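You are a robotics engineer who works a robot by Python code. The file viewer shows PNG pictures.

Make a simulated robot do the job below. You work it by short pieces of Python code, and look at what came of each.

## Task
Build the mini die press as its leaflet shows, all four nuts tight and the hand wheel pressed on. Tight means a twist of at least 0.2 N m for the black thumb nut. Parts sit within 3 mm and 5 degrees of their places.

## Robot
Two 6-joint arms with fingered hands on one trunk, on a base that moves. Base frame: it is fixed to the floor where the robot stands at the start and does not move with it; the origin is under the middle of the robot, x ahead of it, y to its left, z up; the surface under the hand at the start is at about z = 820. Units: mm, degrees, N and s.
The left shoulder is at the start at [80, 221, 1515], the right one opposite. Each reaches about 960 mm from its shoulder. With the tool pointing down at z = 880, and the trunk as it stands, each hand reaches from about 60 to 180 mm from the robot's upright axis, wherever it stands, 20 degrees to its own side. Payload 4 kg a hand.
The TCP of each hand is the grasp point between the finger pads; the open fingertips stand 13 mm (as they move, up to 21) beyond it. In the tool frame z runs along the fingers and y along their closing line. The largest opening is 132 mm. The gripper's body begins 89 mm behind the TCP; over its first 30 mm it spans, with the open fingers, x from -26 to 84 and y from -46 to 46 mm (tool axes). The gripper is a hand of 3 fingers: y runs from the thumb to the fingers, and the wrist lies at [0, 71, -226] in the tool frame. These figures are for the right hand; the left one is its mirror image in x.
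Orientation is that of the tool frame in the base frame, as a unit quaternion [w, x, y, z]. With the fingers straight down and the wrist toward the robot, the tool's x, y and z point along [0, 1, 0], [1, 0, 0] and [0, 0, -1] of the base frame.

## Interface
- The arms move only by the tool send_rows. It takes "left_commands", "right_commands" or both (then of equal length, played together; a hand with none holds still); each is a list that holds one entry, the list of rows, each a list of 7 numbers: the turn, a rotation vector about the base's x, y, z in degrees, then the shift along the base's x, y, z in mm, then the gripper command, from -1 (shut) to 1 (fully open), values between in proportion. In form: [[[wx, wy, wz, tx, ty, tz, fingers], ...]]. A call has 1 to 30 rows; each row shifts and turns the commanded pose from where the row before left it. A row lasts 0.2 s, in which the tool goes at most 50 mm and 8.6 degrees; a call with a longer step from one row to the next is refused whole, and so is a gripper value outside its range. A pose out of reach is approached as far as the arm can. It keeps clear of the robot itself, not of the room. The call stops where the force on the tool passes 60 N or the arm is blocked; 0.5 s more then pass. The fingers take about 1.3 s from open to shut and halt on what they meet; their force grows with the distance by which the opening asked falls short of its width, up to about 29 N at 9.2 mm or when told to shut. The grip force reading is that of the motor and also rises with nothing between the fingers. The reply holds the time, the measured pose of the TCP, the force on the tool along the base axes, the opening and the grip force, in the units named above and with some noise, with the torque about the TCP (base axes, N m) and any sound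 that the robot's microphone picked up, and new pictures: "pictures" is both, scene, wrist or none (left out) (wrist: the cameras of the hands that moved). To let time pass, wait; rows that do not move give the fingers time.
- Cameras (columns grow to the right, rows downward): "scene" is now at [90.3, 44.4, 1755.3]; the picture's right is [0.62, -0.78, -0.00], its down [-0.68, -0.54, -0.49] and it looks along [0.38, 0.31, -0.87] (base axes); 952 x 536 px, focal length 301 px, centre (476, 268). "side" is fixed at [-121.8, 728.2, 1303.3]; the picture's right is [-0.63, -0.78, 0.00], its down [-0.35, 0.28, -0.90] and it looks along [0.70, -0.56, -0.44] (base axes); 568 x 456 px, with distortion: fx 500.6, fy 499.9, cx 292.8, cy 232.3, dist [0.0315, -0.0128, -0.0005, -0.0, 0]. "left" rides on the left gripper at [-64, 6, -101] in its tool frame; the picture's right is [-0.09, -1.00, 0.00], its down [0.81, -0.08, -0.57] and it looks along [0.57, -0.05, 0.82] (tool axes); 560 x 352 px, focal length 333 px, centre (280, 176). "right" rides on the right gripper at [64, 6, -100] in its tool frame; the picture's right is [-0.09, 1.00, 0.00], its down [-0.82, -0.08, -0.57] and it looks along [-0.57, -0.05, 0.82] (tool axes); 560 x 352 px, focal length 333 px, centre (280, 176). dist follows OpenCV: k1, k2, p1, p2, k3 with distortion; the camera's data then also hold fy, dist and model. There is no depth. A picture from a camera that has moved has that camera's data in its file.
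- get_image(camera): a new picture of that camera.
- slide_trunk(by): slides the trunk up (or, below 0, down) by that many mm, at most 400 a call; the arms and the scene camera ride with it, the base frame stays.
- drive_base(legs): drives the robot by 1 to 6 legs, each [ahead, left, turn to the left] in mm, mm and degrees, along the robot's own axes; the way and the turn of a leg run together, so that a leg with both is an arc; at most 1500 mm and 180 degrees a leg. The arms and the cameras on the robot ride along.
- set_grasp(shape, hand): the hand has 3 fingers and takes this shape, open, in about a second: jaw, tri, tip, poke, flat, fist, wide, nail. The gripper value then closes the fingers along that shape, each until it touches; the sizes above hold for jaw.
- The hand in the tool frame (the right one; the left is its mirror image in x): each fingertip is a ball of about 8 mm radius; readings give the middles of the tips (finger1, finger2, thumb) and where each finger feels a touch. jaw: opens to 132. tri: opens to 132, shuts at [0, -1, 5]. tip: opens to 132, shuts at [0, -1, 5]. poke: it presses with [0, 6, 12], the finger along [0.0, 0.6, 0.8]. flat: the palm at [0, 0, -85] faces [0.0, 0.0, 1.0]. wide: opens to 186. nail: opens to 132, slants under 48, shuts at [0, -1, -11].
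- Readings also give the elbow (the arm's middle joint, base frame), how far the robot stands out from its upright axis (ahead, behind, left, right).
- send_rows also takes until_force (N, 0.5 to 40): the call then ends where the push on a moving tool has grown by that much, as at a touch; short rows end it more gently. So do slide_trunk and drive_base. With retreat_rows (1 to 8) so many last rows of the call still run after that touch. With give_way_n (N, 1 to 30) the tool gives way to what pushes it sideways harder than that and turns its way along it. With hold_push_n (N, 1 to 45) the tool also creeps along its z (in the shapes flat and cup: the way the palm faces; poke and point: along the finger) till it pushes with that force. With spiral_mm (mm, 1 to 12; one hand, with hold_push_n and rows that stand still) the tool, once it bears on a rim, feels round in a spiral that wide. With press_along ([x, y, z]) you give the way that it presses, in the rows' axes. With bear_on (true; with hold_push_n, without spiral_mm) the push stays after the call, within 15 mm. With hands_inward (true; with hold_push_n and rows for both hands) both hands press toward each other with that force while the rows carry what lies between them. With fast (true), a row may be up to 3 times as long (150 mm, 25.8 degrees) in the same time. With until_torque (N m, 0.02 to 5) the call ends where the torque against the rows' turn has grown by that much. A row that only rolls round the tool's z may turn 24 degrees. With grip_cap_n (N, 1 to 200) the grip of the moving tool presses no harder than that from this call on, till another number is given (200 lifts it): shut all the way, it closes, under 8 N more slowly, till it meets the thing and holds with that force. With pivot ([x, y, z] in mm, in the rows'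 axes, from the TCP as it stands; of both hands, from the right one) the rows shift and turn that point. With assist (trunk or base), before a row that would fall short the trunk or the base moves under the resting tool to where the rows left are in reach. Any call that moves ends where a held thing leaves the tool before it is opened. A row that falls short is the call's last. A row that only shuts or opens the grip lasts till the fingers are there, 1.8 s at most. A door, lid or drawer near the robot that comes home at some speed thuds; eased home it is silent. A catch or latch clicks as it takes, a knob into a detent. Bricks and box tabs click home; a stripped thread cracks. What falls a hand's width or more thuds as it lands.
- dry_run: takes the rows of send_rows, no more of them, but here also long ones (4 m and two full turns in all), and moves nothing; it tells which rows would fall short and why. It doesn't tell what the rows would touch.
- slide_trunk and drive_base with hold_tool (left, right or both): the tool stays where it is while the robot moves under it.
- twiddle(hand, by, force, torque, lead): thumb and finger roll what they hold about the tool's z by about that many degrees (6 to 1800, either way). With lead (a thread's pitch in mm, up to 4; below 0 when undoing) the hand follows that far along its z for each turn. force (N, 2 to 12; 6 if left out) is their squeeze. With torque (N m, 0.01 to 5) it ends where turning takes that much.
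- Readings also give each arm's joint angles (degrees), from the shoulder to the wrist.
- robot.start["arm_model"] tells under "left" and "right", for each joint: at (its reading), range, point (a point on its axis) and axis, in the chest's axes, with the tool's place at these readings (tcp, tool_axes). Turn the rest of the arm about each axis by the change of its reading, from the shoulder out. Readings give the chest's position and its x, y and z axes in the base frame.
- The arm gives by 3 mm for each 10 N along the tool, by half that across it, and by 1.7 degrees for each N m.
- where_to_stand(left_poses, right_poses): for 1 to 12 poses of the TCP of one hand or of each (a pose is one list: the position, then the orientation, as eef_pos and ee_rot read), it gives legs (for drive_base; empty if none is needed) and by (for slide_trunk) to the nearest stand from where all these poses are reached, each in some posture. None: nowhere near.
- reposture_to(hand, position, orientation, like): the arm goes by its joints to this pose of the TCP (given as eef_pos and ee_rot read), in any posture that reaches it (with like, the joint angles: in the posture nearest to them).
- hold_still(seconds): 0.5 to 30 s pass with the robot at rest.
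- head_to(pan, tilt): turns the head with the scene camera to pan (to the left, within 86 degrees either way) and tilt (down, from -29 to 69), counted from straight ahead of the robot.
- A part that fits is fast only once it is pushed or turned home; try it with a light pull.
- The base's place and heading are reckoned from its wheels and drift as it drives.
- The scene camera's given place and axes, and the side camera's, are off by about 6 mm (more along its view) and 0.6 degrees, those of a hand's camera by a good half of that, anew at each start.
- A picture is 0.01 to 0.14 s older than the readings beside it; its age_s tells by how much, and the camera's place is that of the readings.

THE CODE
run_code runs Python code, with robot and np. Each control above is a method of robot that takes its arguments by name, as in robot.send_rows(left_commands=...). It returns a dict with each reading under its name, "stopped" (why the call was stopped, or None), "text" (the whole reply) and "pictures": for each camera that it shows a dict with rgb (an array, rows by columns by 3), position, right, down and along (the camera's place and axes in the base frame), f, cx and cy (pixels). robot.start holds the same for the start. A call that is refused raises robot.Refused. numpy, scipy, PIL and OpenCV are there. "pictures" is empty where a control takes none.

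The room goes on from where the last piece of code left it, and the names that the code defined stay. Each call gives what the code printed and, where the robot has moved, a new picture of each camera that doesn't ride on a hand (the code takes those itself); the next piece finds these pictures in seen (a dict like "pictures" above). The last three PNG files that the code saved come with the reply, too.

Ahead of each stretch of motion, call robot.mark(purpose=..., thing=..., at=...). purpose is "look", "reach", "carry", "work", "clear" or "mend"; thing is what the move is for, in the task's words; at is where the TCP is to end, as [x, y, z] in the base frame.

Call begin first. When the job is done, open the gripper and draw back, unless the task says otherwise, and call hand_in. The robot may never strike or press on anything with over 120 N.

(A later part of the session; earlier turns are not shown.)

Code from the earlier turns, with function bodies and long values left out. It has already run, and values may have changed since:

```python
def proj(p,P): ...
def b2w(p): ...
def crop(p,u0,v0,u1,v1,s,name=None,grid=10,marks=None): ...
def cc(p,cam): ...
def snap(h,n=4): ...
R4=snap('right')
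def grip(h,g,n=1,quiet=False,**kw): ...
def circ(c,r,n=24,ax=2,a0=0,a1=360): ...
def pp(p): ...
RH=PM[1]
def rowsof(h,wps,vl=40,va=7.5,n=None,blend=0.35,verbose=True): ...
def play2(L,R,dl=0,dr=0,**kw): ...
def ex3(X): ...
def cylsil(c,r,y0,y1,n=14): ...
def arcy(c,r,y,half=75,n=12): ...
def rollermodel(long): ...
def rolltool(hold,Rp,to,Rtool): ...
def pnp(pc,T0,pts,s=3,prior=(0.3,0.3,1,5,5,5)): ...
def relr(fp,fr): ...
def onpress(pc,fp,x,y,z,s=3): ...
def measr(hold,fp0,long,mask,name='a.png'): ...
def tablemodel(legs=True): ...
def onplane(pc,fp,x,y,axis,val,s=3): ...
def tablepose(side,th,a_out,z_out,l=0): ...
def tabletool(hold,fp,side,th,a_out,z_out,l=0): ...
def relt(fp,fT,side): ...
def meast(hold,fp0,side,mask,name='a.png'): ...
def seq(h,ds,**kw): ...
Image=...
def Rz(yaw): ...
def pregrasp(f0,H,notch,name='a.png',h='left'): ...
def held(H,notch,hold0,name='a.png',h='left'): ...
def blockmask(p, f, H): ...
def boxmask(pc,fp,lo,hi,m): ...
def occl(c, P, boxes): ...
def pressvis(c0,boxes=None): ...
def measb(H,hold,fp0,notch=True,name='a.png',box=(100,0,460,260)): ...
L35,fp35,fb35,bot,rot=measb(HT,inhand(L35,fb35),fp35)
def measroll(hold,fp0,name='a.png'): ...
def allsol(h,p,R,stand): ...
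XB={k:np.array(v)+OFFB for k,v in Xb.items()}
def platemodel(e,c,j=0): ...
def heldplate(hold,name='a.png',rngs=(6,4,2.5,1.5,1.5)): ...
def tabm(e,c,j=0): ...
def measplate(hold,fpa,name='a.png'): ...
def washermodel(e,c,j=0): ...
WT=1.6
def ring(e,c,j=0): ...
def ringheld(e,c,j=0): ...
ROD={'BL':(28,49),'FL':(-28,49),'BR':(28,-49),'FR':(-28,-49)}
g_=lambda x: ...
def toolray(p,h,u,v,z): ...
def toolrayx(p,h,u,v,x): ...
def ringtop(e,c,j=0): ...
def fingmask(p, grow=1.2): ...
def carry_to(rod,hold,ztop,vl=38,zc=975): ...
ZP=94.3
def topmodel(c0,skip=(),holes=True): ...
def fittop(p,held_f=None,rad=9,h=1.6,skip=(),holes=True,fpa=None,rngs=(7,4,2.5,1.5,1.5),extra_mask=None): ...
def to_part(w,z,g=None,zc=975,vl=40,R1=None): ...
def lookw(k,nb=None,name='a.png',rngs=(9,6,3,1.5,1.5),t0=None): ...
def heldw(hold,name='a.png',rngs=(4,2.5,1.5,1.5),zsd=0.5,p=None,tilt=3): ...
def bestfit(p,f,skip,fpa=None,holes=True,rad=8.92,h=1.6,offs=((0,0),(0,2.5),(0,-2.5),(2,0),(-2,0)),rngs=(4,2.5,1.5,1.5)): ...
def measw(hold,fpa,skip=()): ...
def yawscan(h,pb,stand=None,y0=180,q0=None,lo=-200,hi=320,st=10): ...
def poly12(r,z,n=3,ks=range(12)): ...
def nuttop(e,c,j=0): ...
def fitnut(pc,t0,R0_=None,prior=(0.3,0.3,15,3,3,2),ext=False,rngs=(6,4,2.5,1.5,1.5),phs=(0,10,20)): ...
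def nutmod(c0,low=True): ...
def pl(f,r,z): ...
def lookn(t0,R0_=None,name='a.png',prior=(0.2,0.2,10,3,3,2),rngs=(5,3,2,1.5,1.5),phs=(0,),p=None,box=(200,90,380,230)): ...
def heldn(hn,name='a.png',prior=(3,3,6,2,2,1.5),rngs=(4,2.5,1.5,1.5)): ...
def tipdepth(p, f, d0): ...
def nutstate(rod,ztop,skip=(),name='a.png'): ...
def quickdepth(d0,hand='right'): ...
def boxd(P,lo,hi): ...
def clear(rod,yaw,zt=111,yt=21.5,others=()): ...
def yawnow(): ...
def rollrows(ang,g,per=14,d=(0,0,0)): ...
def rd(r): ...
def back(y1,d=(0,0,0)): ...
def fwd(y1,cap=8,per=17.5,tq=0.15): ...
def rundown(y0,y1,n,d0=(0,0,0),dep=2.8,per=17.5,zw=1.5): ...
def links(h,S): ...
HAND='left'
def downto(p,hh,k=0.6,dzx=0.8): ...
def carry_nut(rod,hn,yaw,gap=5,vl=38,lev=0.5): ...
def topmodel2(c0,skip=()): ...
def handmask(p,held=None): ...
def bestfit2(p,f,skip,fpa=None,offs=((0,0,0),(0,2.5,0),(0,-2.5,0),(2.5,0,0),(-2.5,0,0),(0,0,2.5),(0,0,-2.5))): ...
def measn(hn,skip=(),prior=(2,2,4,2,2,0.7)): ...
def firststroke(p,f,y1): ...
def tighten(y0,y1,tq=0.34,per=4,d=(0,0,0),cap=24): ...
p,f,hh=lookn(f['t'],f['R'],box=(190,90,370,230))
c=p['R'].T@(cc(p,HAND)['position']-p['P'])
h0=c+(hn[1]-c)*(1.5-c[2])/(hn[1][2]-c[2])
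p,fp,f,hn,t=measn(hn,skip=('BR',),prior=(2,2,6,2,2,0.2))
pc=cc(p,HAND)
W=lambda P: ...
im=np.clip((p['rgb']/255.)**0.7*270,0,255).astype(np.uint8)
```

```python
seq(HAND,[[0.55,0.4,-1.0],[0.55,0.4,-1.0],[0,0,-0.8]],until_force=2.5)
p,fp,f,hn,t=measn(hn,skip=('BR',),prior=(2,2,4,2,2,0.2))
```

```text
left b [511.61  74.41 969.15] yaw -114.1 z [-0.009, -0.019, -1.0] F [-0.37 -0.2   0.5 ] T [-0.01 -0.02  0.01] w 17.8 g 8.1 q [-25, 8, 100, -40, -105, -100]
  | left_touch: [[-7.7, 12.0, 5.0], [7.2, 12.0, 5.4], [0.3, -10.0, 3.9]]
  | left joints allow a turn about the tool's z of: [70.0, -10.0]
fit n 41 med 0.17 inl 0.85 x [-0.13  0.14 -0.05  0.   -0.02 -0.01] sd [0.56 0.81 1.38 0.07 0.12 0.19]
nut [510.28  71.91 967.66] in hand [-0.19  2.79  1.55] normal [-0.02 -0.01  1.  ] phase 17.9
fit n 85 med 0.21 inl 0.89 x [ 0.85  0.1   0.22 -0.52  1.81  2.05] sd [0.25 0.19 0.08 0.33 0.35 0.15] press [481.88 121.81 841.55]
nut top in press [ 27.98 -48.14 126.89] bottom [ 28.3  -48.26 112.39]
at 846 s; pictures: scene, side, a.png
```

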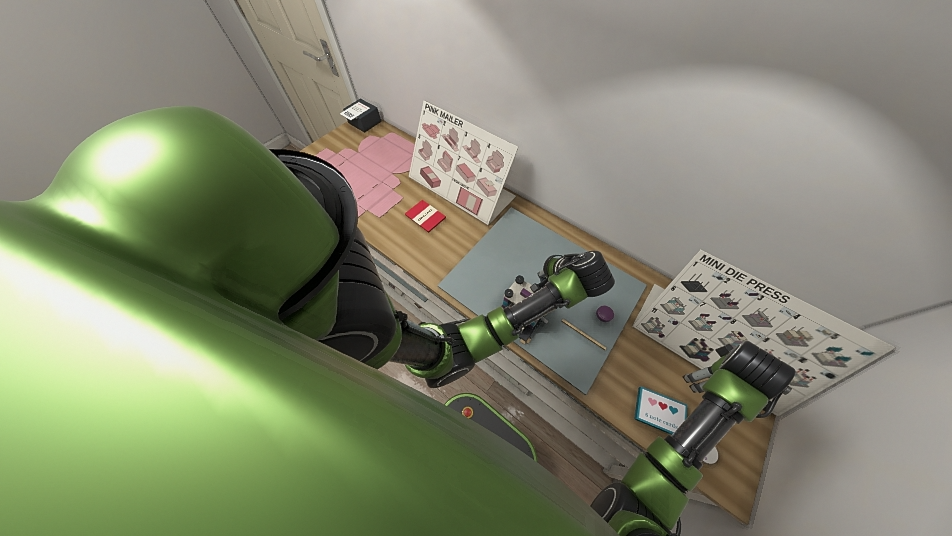

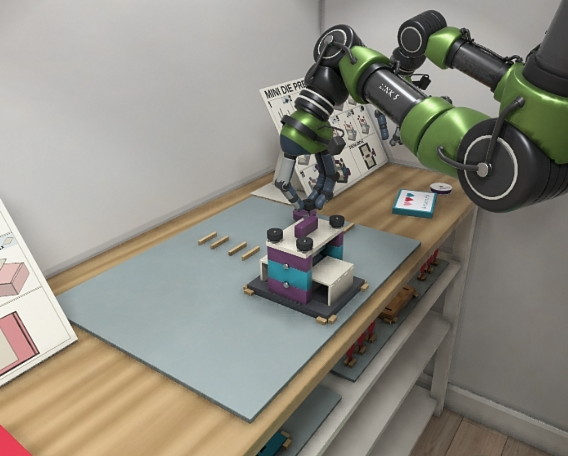

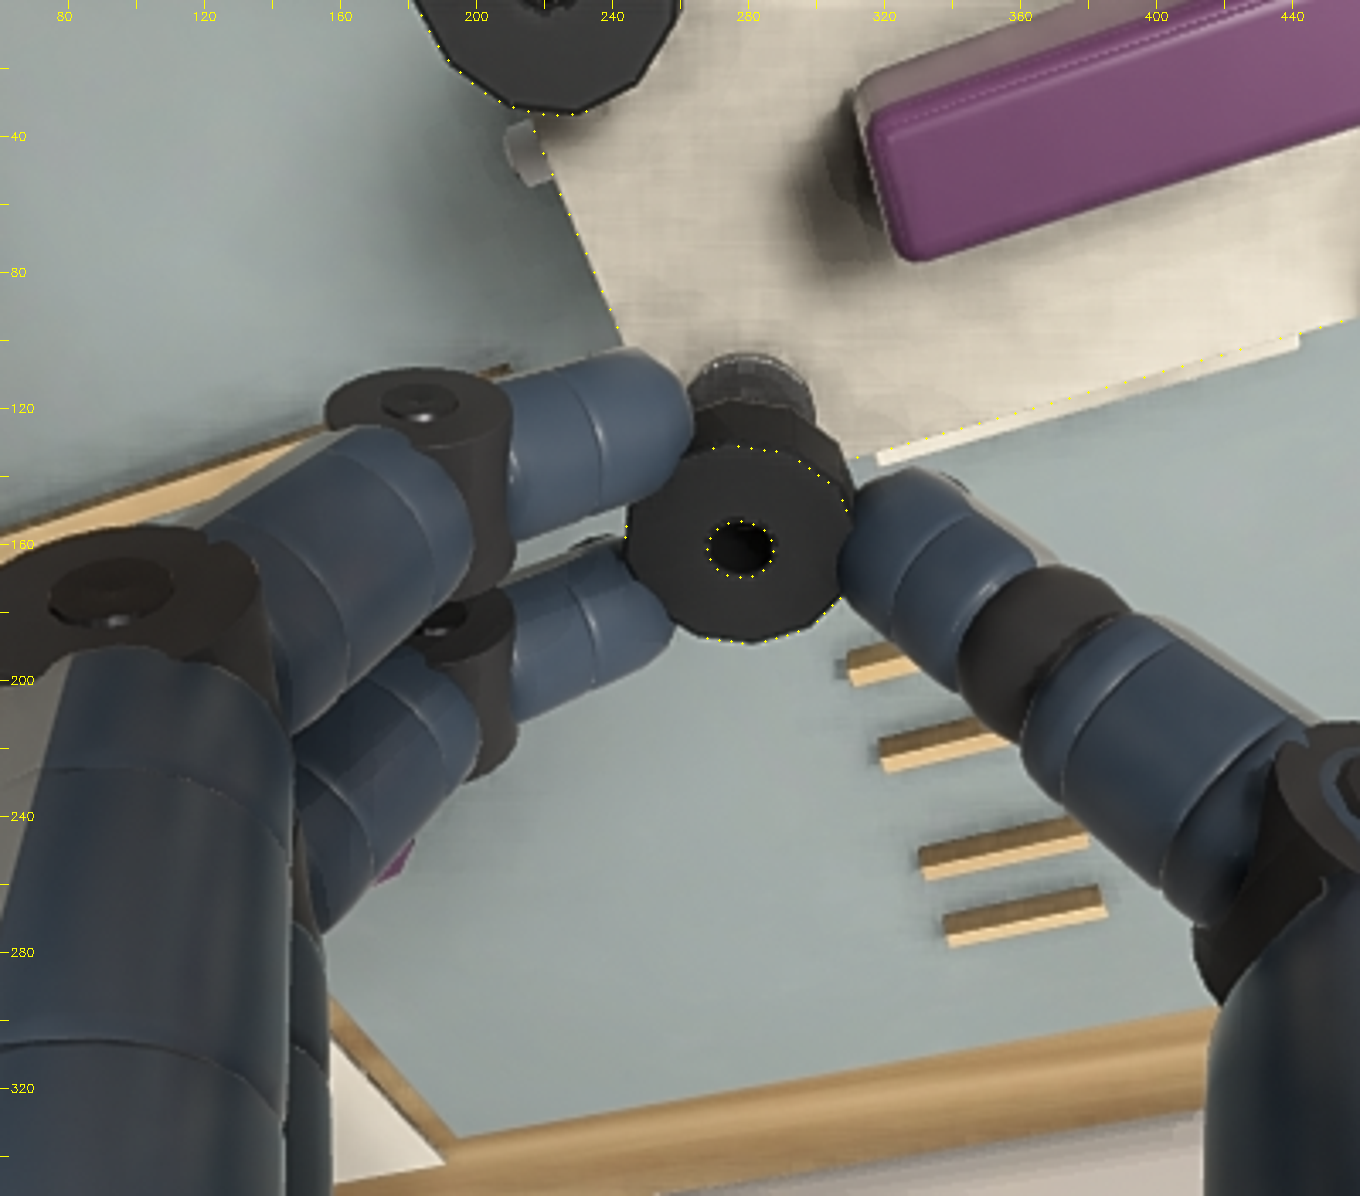

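```python
seq(HAND,[[0,-0.25,-0.9],[0,-0.1,-0.9]]+[[0,0,-1.0]]*14,until_force=2.5)
p,fp,f,hn,t=measn(hn,skip=('BR',),prior=(2,2,4,2,2,0.5)); print(tipdepth(p,f,3.5))
```

```text
STOPPED: stopped in row 13 (left hand): the force on the tool changed by as much as was asked; the commanded pose now lies on the row's line, as far along as the tool got
left b [512.61  73.4  957.33] yaw -114.1 z [-0.011, -0.022, -1.0] F [-0.04 -1.55 -0.3 ] T [-0.02 -0.02  0.02] w 17.2 g 5.3 q [-25, 8, 98, -40, -103, -99]
  | left_touch: [[-7.7, 11.8, 4.7], [6.6, 11.8, 4.9], [-0.5, -10.4, 3.6]]
  | left joints allow a turn about the tool's z of: [70.0, -20.0]
  | stopped in row 13 (left hand): the force on the tool changed by as much as was asked; the commanded pose now lies on the row's line, as far along as the tool got
fit n 46 med 0.14 inl 0.89 x [ 0.01  0.17 -0.15 -0.    0.02  0.  ] sd [0.58 0.69 1.34 0.08 0.2  0.36]
nut [511.27  70.91 955.85] in hand [-0.21  2.79  1.54] normal [-0.02 -0.    1.  ] phase 17.8
fit n 60 med 0.17 inl 0.93 x [ 0.06  1.44 -0.03  0.34  0.8   1.62] sd [0.18 0.49 0.11 0.95 0.29 0.61] press [480.24 120.8  843.62]
nut top in press [ 28.23 -49.75 113.03] bottom [ 28.85 -49.73  98.55]
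(np.float64(38.269962708459964), np.float64(3.850000000000003))
at 850 s; pictures: scene, side, a.png
```

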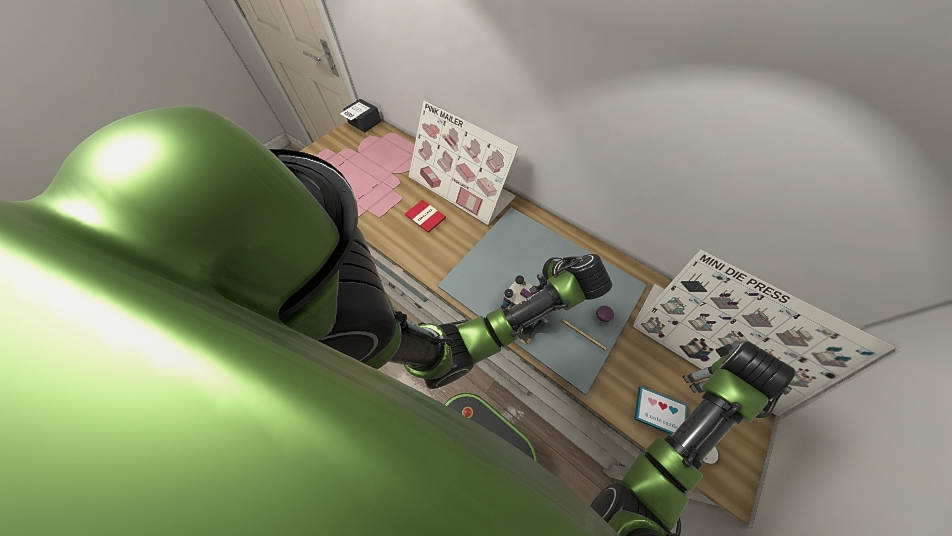

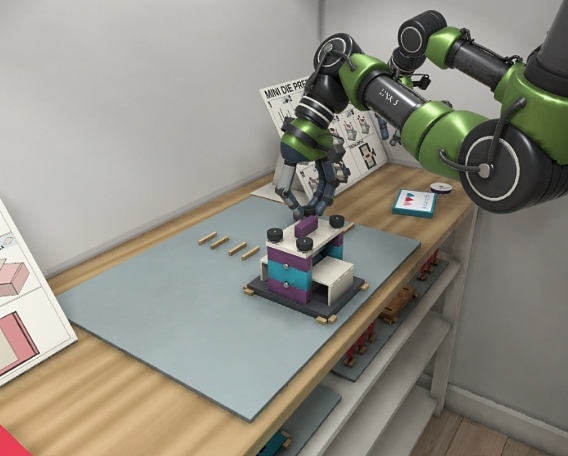

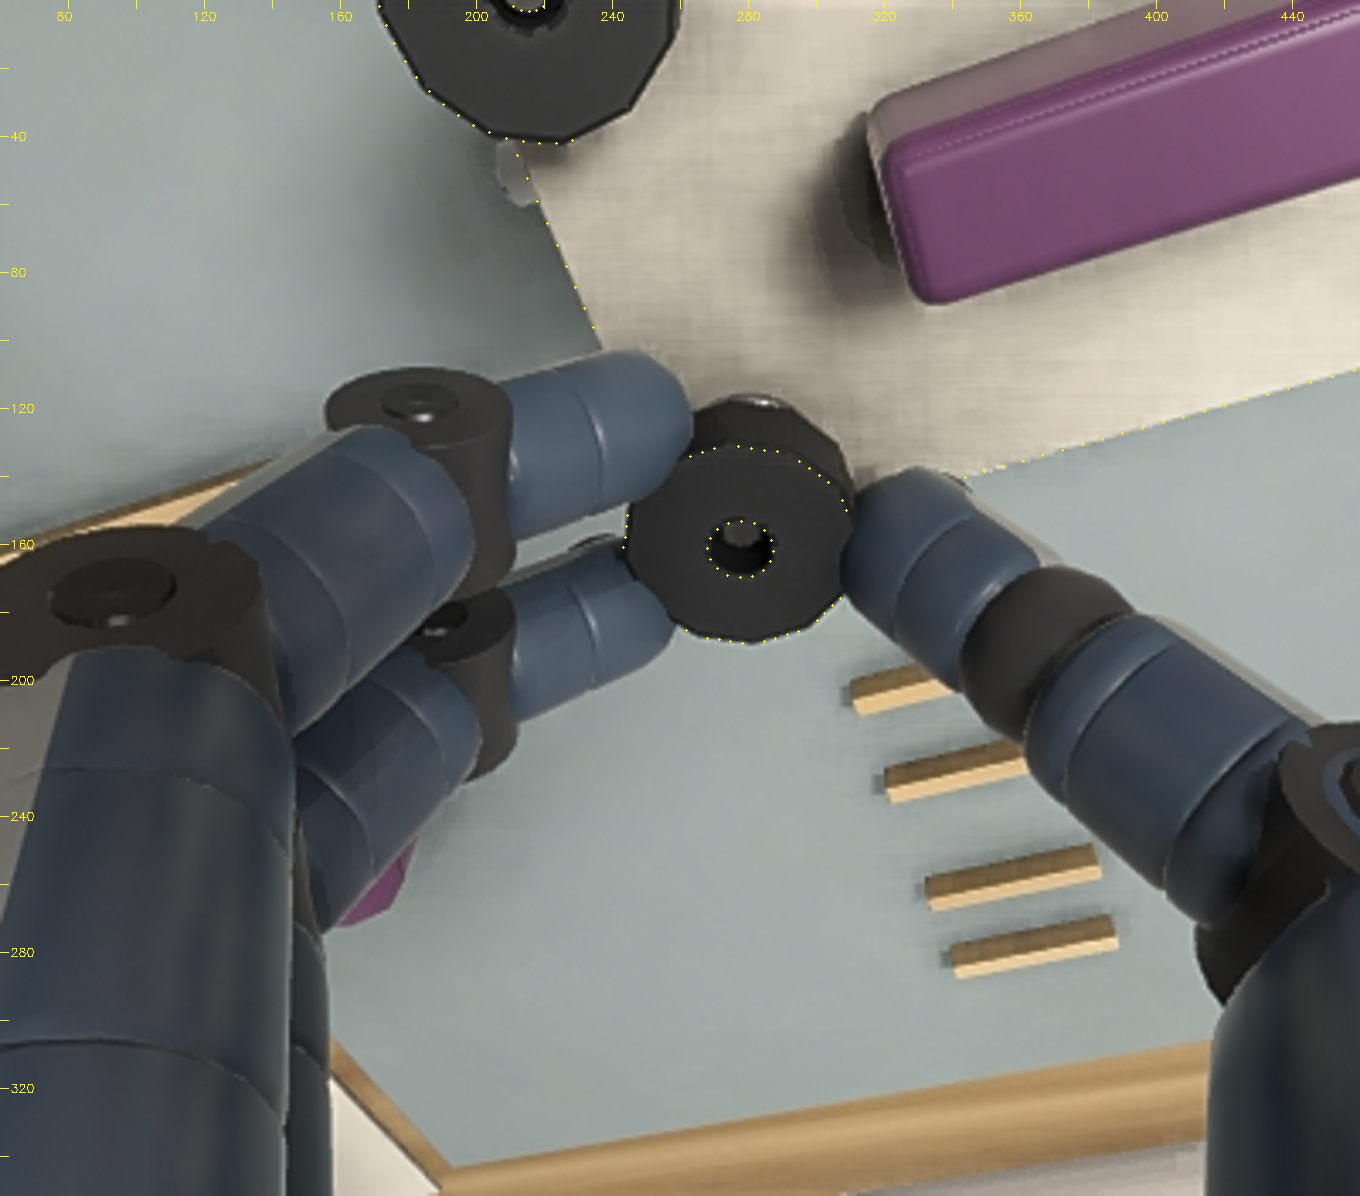

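```python
robot.mark(purpose='work',thing='fourth thumb nut',at=[float(x) for x in f['t']-[0,0,3]])
e2=firststroke(p,f,185); print(e2)
dep=rundown(257,184,9,e2*0.8+[0,0,0],dep=3.6,per=19)
p=snap(HAND); crop(p,180,80,380,220,7,'a.png');
```

```text
t 851.9 yaw 184.9 b [513.46  70.79 957.85] F [-0.52 -2.14  0.7 ] Tz 0.01 w 16.2 g 8.4  
[-2.83 -0.04  0.  ]
   nut in hand [-0.81  1.03 -0.16] phase 18.6 tip depth [42.09  3.7 ]
t 856.1 yaw 183.8 b [513.21  70.9  956.88] F [-0.18 -2.76  0.3 ] Tz 0.02 w 18.2 g 8.3  
   nut in hand [-1.09  1.6   0.61] phase 13.5 tip depth [45.    3.55]
t 860.4 yaw 183.9 b [513.68  70.61 956.96] F [ 1.81 -0.95 -0.4 ] Tz -0.02 w 14.3 g 5.1  
   nut in hand [-1.08  1.07  0.74] phase 0.9 tip depth [41.38  3.45]
t 864.6 yaw 184.2 b [512.03  70.6  957.36] F [ 0.16 -2.65 -0.5 ] Tz 0.02 w 19.0 g 8.1  
   nut in hand [-0.36  0.64  0.22] phase 0.3 tip depth [47.14  3.25]
t 869.0 yaw 184.0 b [511.6   72.11 956.6 ] F [ 1.32 -1.53 -0.2 ] Tz 0.01 w 17.5 g 7.9  
   nut in hand [-1.2  -0.13  0.79] phase 19.5 tip depth [52.9   3.05]
t 873.4 yaw 184.2 b [511.68  70.33 957.14] F [ 1.6  -3.07 -0.1 ] Tz 0.02 w 16.8 g 8.0  
   nut in hand [0.1  0.88 1.63] phase 12.1 tip depth [61.35  2.85]
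t 877.6 yaw 184.2 b [510.66  72.15 957.67] F [ 0.21 -1.42 -0.5 ] Tz 0.04 w 17.2 g 7.8  
   nut in hand [-0.58  0.2   1.19] phase 1.1 tip depth [66.62  2.6 ]
t 882.2 yaw 184.2 b [511.52  71.27 957.06] F [1.18 0.49 0.2 ] Tz 0.02 w 17.0 g 8.2  
   nut in hand [-0.87 -0.16  1.06] phase 24.0 tip depth [71.1   2.45]
t 886.6 yaw 183.9 b [511.48  70.77 957.09] F [-1.93 -1.62 -0.4 ] Tz 0.03 w 18.6 g 7.7  
   nut in hand [-0.96  0.49  1.64] phase 17.4 tip depth [81.05  2.2 ]
t 891.0 yaw 184.3 b [510.56  70.94 957.86] F [-1.05 -1.46  0.  ] Tz 0.04 w 19.2 g 5.7
at 891 s; pictures: scene, side, a.png
```

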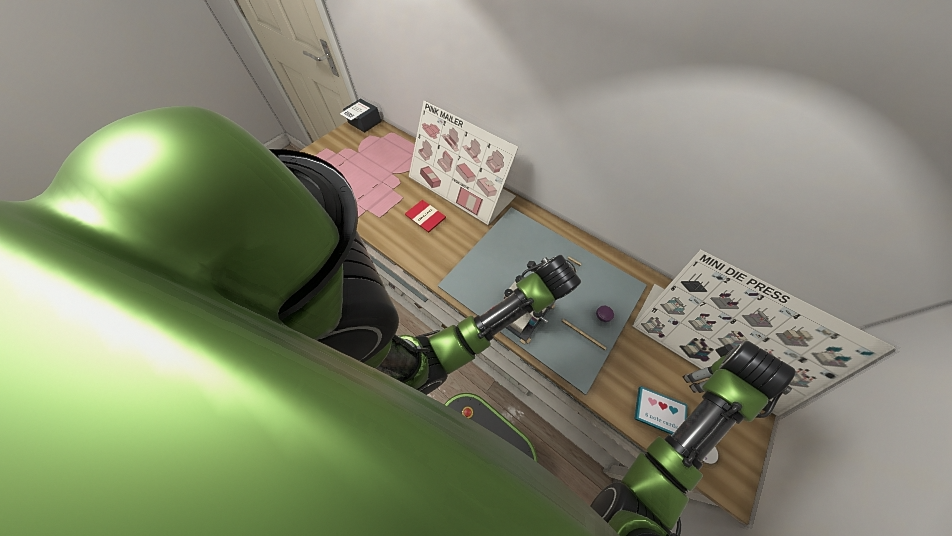

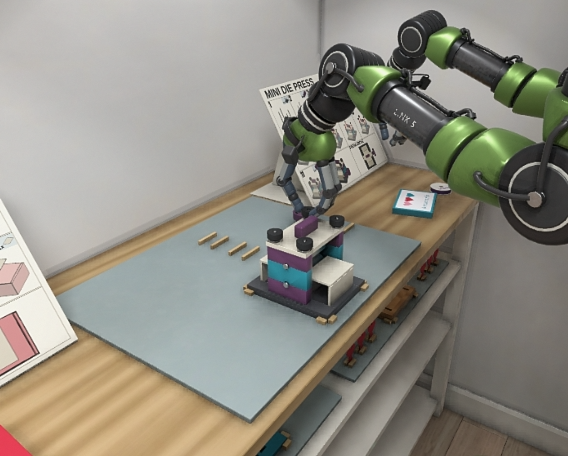

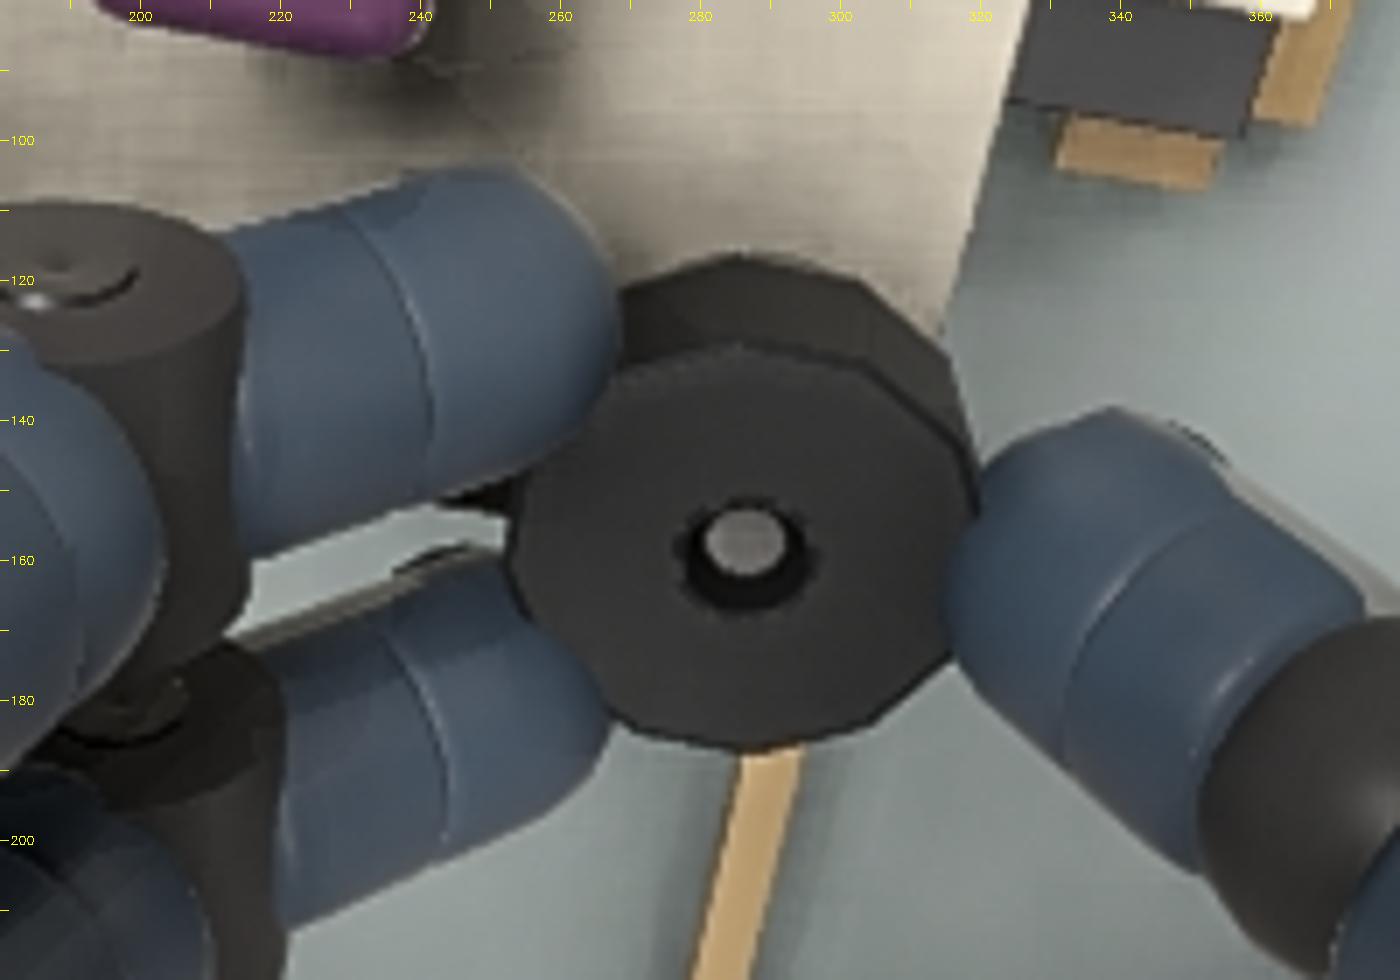

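```python
dep=rundown(257,184,18,(-0.4,0,-0.3),dep=2.0,per=19)
p=snap(HAND); crop(p,180,80,380,220,7,'a.png');
```

```text
nut in hand [-0.21 -0.35  1.91] phase 11.2 tip depth [82.77  2.  ]
t 895.0 yaw 184.0 b [510.14  71.53 957.27] F [-1.03 -2.82  0.  ] Tz 0.03 w 17.4 g 8.1  
   nut in hand [-0.04  0.52  2.25] phase 4.0 tip depth [91.07  1.8 ]
t 899.8 yaw 184.1 b [511.11  71.58 956.96] F [1.99 0.04 0.1 ] Tz 0.03 w 17.6 g 5.3  
   nut in hand [0.51 0.83 2.84] phase 27.2 tip depth [95.99  1.6 ]
t 904.0 yaw 184.0 b [511.83  70.41 957.83] F [2.41 0.75 0.3 ] Tz 0.05 w 14.5 g 7.9  
   nut in hand [0.65 0.75 0.74] phase 15.4 tip depth [96.23  1.5 ]
t 908.5 yaw 183.9 b [510.73  72.55 955.82] F [ 0.62  2.11 -0.2 ] Tz 0.03 w 17.8 g 6.2  
   nut in hand [0.4  1.03 0.96] phase 24.0 tip depth [96.21  1.3 ]
t 912.8 yaw 184.1 b [511.46  71.69 955.85] F [2.   0.77 0.1 ] Tz 0.01 w 16.6 g 6.7  
   nut in hand [-0.31  1.87  1.4 ] phase 12.0 tip depth [100.61   0.95]
t 917.0 yaw 184.1 b [512.85  71.73 957.27] F [ 4.59  0.74 -0.2 ] Tz 0.05 w 16.7 g 8.2  
   nut in hand [ 0.02 -0.65  1.74] phase 6.1 tip depth [119.3    0.85]
t 921.4 yaw 183.9 b [510.37  69.78 955.72] F [-3.49  2.69 -0.2 ] Tz 0.05 w 17.5 g 7.5  
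   nut in hand [-0.71  0.05  1.68] phase 24.7 tip depth [116.63   0.65]
t 927.2 yaw 183.5 b [510.07  71.95 954.61] F [-0.06 -0.92  0.4 ] Tz 0.01 w 18.5 g 7.7  
   nut in hand [-0.76  0.24  1.07] phase 23.9 tip depth [120.65   0.5 ]
t 931.8 yaw 184.0 b [511.24  70.62 955.14] F [1.61 0.15 0.2 ] Tz 0.00 w 17.9 g 8.1  
   nut in hand [-0.64 -0.48  1.33] phase 10.5 tip depth [121.05   0.2 ]
t 936.4 yaw 184.2 b [511.31  70.1  954.68] F [ 2.04 -0.49  0.  ] Tz 0.01 w 15.8 g 8.9  
   nut in hand [-0.05  0.02  1.2 ] phase 3.5 tip depth [123.35   0.15]
t 941.2 yaw 184.1 b [510.59  71.11 954.83] F [ 3.24 -1.05 -0.8 ] Tz 0.03 w 15.7 g 8.0  
   nut in hand [-0.69  0.77  1.37] phase 21.7 tip depth [115.84  -0.15]
t 945.7 yaw 184.4 b [511.39  70.82 954.3 ] F [ 2.95 -0.24  0.6 ] Tz 0.05 w 15.9 g 8.1  
   nut in hand [-0.78  0.25  2.05] phase 16.3 tip depth [117.05  -0.35]
t 950.8 yaw 184.0 b [512.01  69.5  956.14] F [ 2.73 -0.28  0.  ] Tz 0.15 w 17.5 g 8.0 stopped in row 7 (left hand): the torque grew by the amount asked; the
at 951 s; pictures: scene, side, a.png
```

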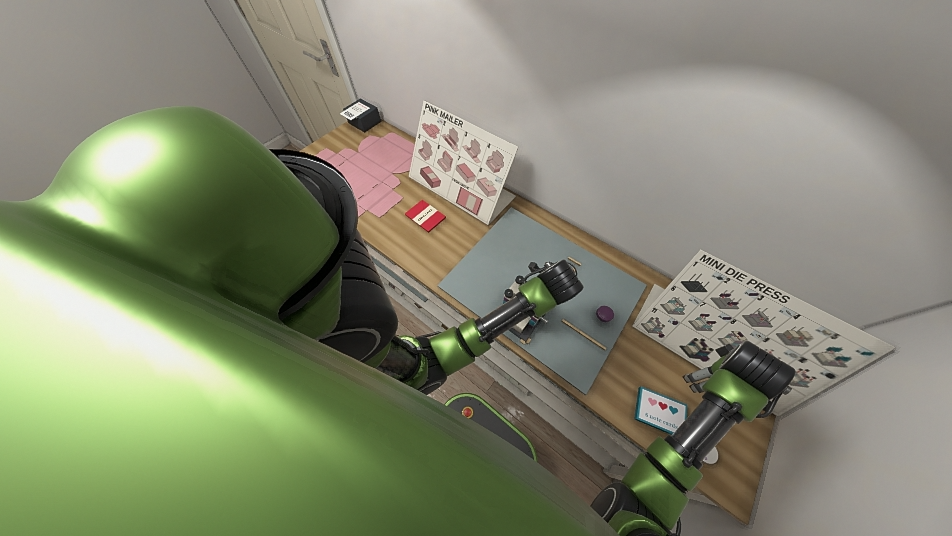

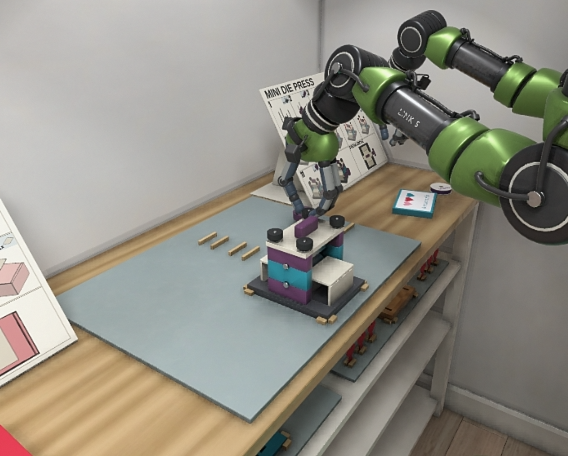

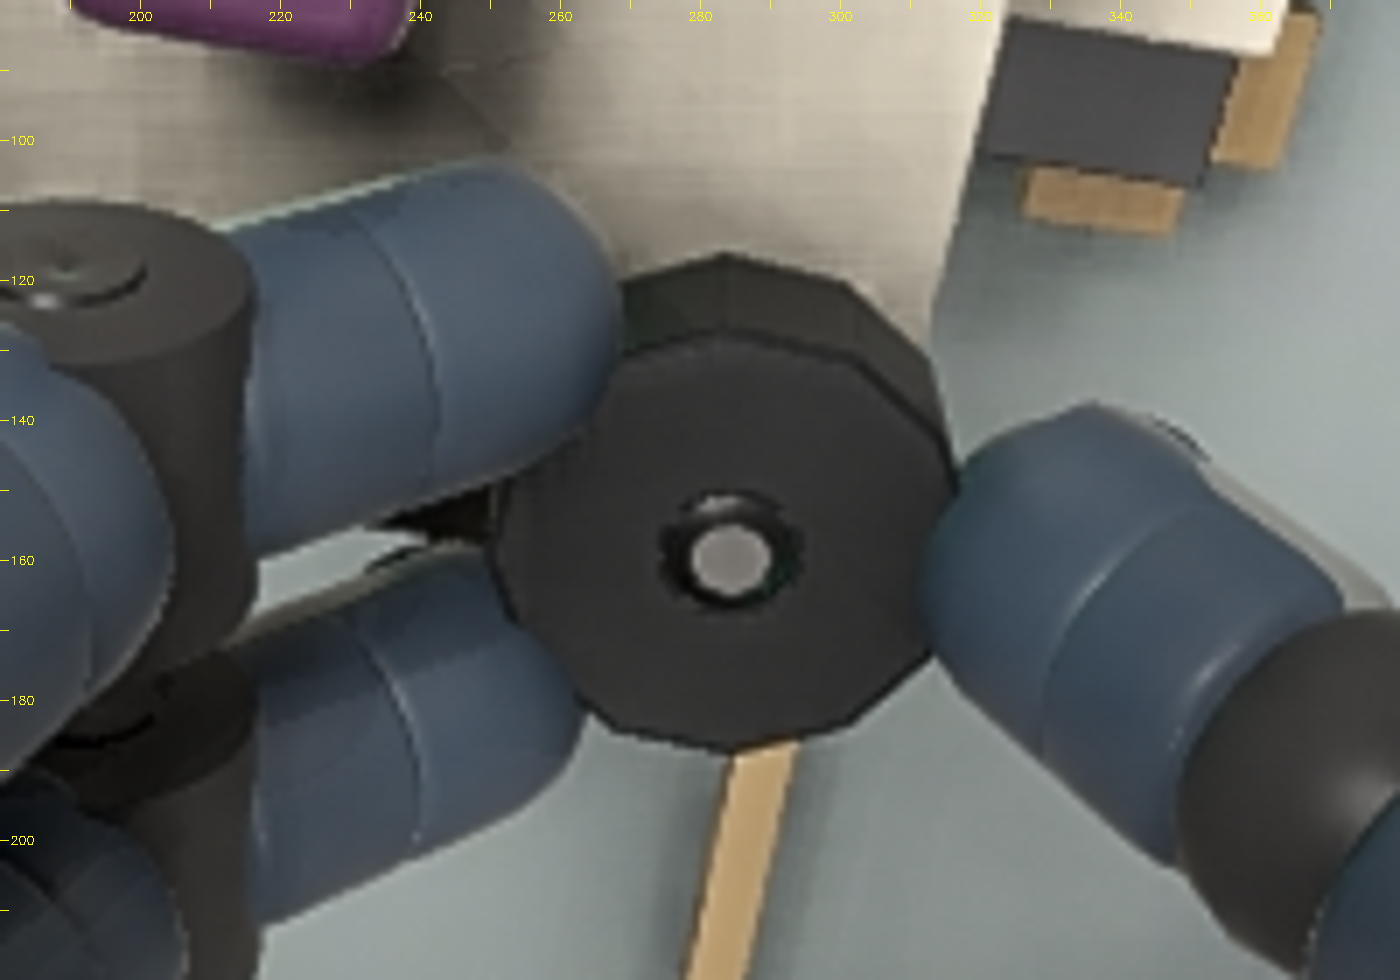

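```python
p=tighten(256,186,tq=0.37,d=(0,0,-0.5)); crop(p,180,80,380,220,7,'a.png');
```

```text
nut in hand [-0.3   0.08  0.93] phase 10.4 tip depth [105.22  -0.2 ]
t 954.6 yaw 255.8 b [510.82  71.61 955.88] F [2.1 2.2 1.1] Tz -0.05 w 17.7 g 24.2  
t 960.8 yaw 188.6 b [512.01  70.08 953.56] F [ 2.58 -1.17 -0.2 ] Tz 0.30 w 18.0 g 23.7 stopped in row 18 (left hand): the torque grew by the amount asked; th 
[-0.02, -0.01, 0.3] [[-8.7, 10.9, 3.6], [7.8, 9.6, 4.3], [1.0, -11.0, 2.2]]
   nut in hand [-3.01  1.42  0.18] phase 18.9 tip depth [80.85 -0.8 ]
at 961 s; pictures: scene, side, a.png
```

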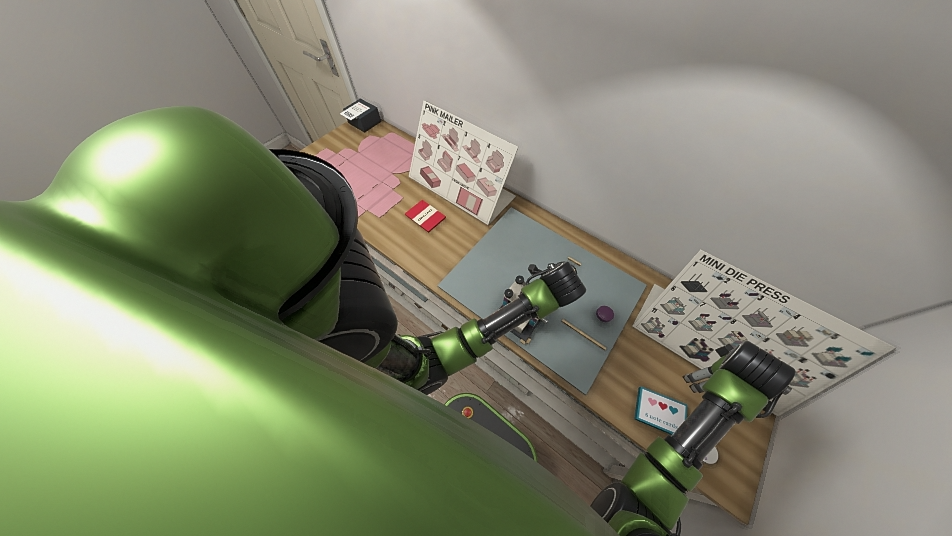

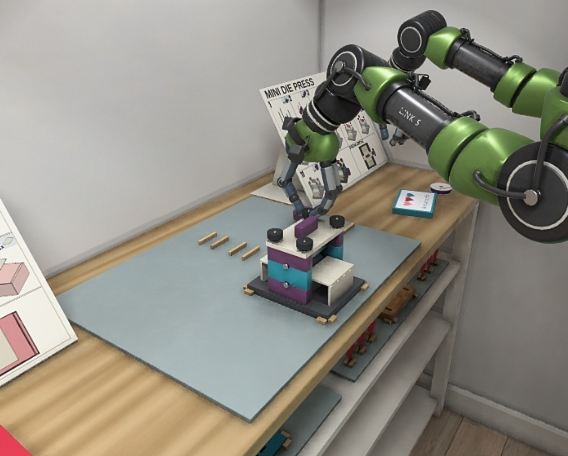

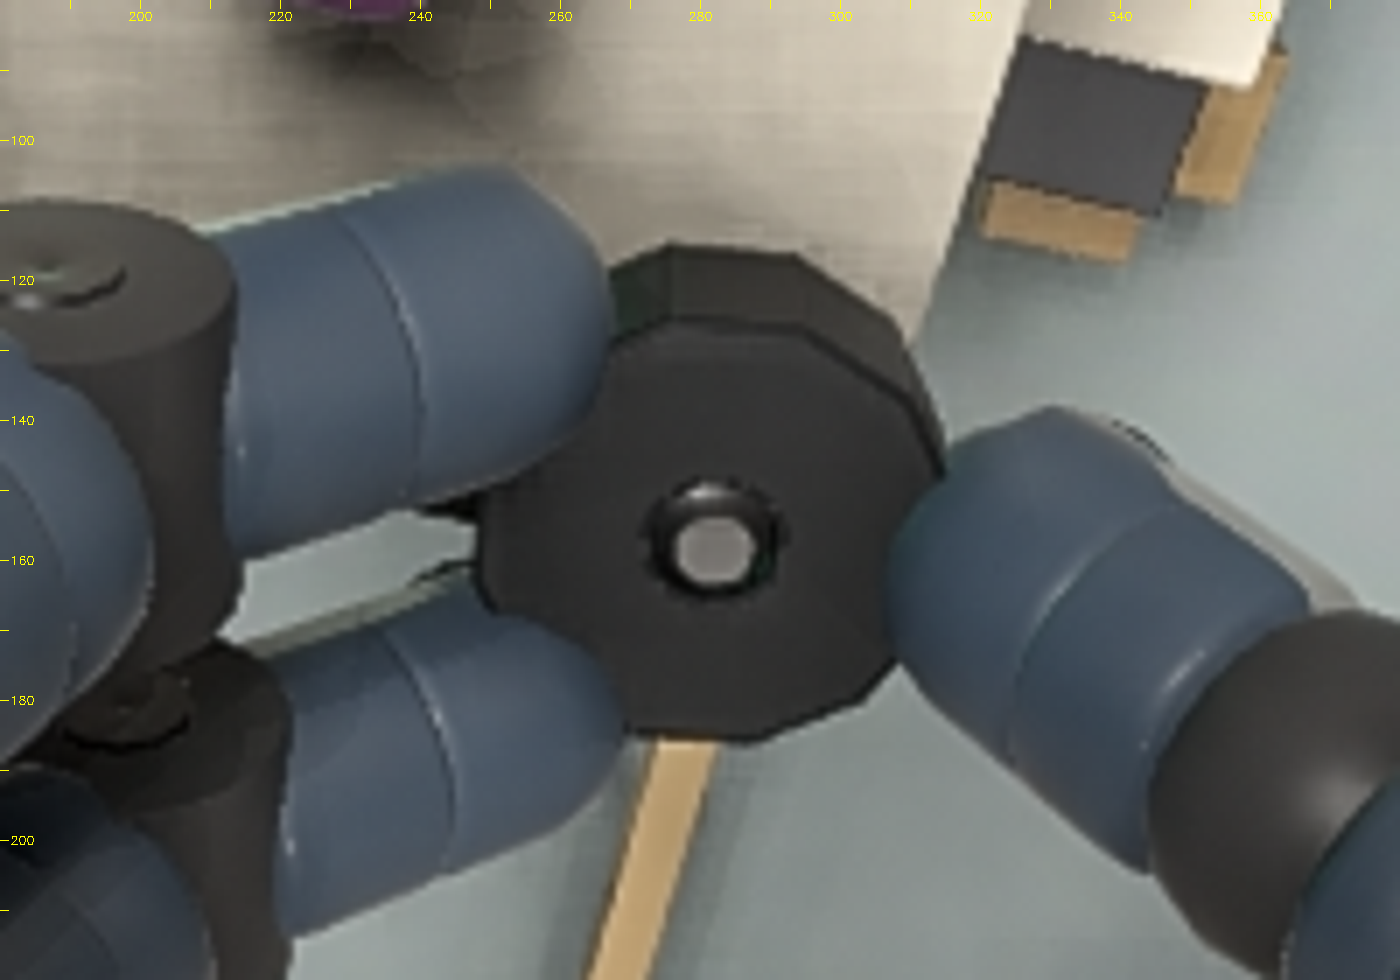

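```python
pl=snap('left',8); pr=snap('right',8); pd=snap('side',8); ps=snap('scene',8)
W=b2w(XB['wh'])
for n,v in(('left',pl),('right',pr),('side',pd),('scene',ps)):
    c=cc(v,n); print(n,proj(c,W),(W-c['position'])@c['along'])
Image.fromarray(np.hstack([pl['rgb'],pr['rgb']])).resize((1680,528),Image.BICUBIC).save('a.png')
c=[]
for k,v in list(globals().items()):
    if isinstance(v,dict) and 'rgb' in v and k[0] in'RLD' and k[1:].isdigit() and 'ep' in v:
        try: pc=cc(v,{'R':'right','L':'left','D':'side'}[k[0]])
        except Exception as e: continue
        z=(W-pc['position'])@pc['along']
        if z<20: continue
        u=proj(pc,W)
        if 15<u[0]<545 and 15<u[1]<337: c.append((round(z),k,u.round().tolist(),round(float(np.degrees(np.arcsin((pc['position'][2]-W[2])/np.linalg.norm(pc['position']-W)))))))
for x in sorted(c)[:60]: print(x)
```

```text
left [357.08 286.48] 294.30168639131085
right [350.08 289.71] 362.3700961405333
side [304.66 210.77] 1073.229723660561
scene [605.22 312.78] 931.933261461836
(245, 'L35', [446.0, 326.0], 27)
(265, 'R4', [319.0, 113.0], 64)
(306, 'L44', [412.0, 253.0], 39)
(309, 'L30', [455.0, 317.0], 22)
(309, 'L42', [414.0, 244.0], 40)
(310, 'L43', [412.0, 249.0], 39)
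(313, 'L16', [409.0, 242.0], 41)
(317, 'L34', [409.0, 239.0], 41)
(329, 'L33', [405.0, 232.0], 42)
(375, 'L39', [377.0, 297.0], 33)
(376, 'L48', [366.0, 304.0], 32)
(379, 'L47', [363.0, 301.0], 32)
(387, 'L38', [373.0, 289.0], 33)
(1073, 'D0', [305.0, 211.0], 24)
(1073, 'D1', [305.0, 211.0], 24)
(1073, 'D2', [305.0, 211.0], 24)
(1073, 'D3', [305.0, 211.0], 24)
at 961 s; pictures: a.png
```

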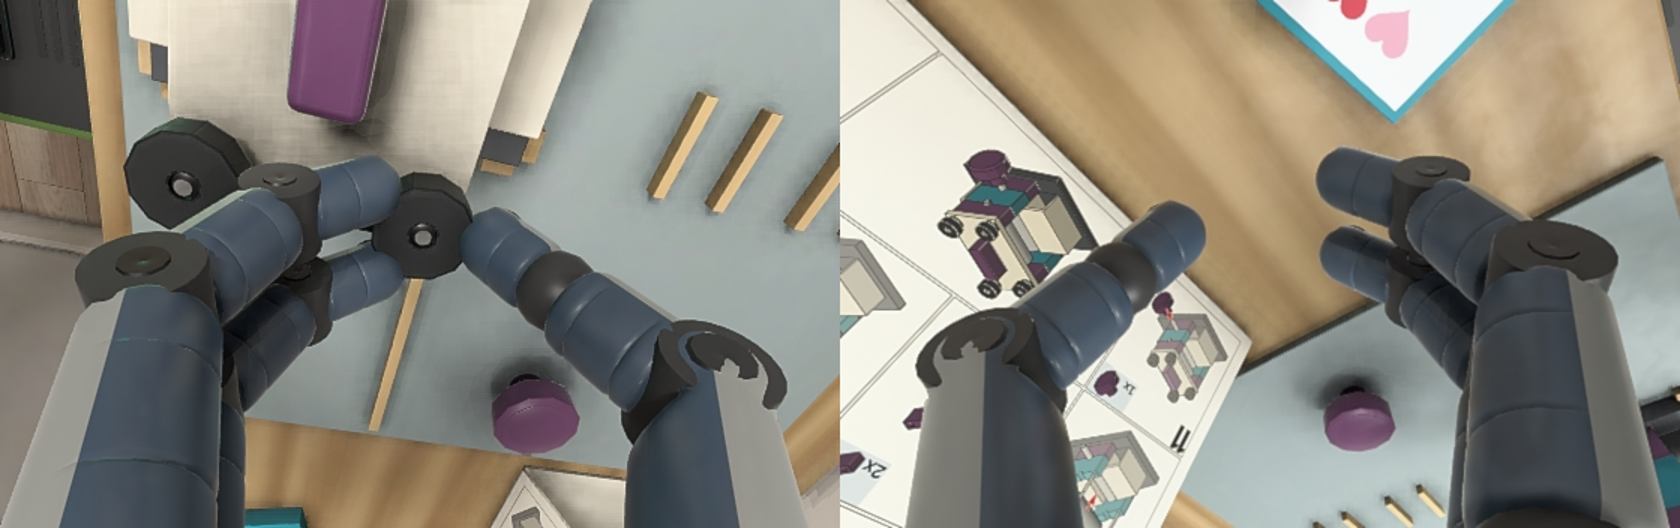

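```python
def up(v,box,s,g=0.75): 
    im=np.clip((v['rgb']/255.)**g*265,0,255).astype(np.uint8); return np.array(Image.fromarray(im).crop(box).resize((int((box[2]-box[0])*s),int((box[3]-box[1])*s)),Image.LANCZOS))[::-1,::-1]
A=up(pl,(317,235,397,315),7); B=up(pr,(310,240,390,320),7); C_=up(L35,(400,272,480,352),7)
Image.fromarray(np.hstack([A,B,C_])).save('a.png')
Image.fromarray(np.hstack([up(pr,(55,90,185,210),7,1),up(pr,(160,185,260,305),7,1)])).save('b.png')
crop(R4,270,65,370,165,8,'c.png');
```

```text
at 961 s; pictures: a.png, b.png, c.png
```

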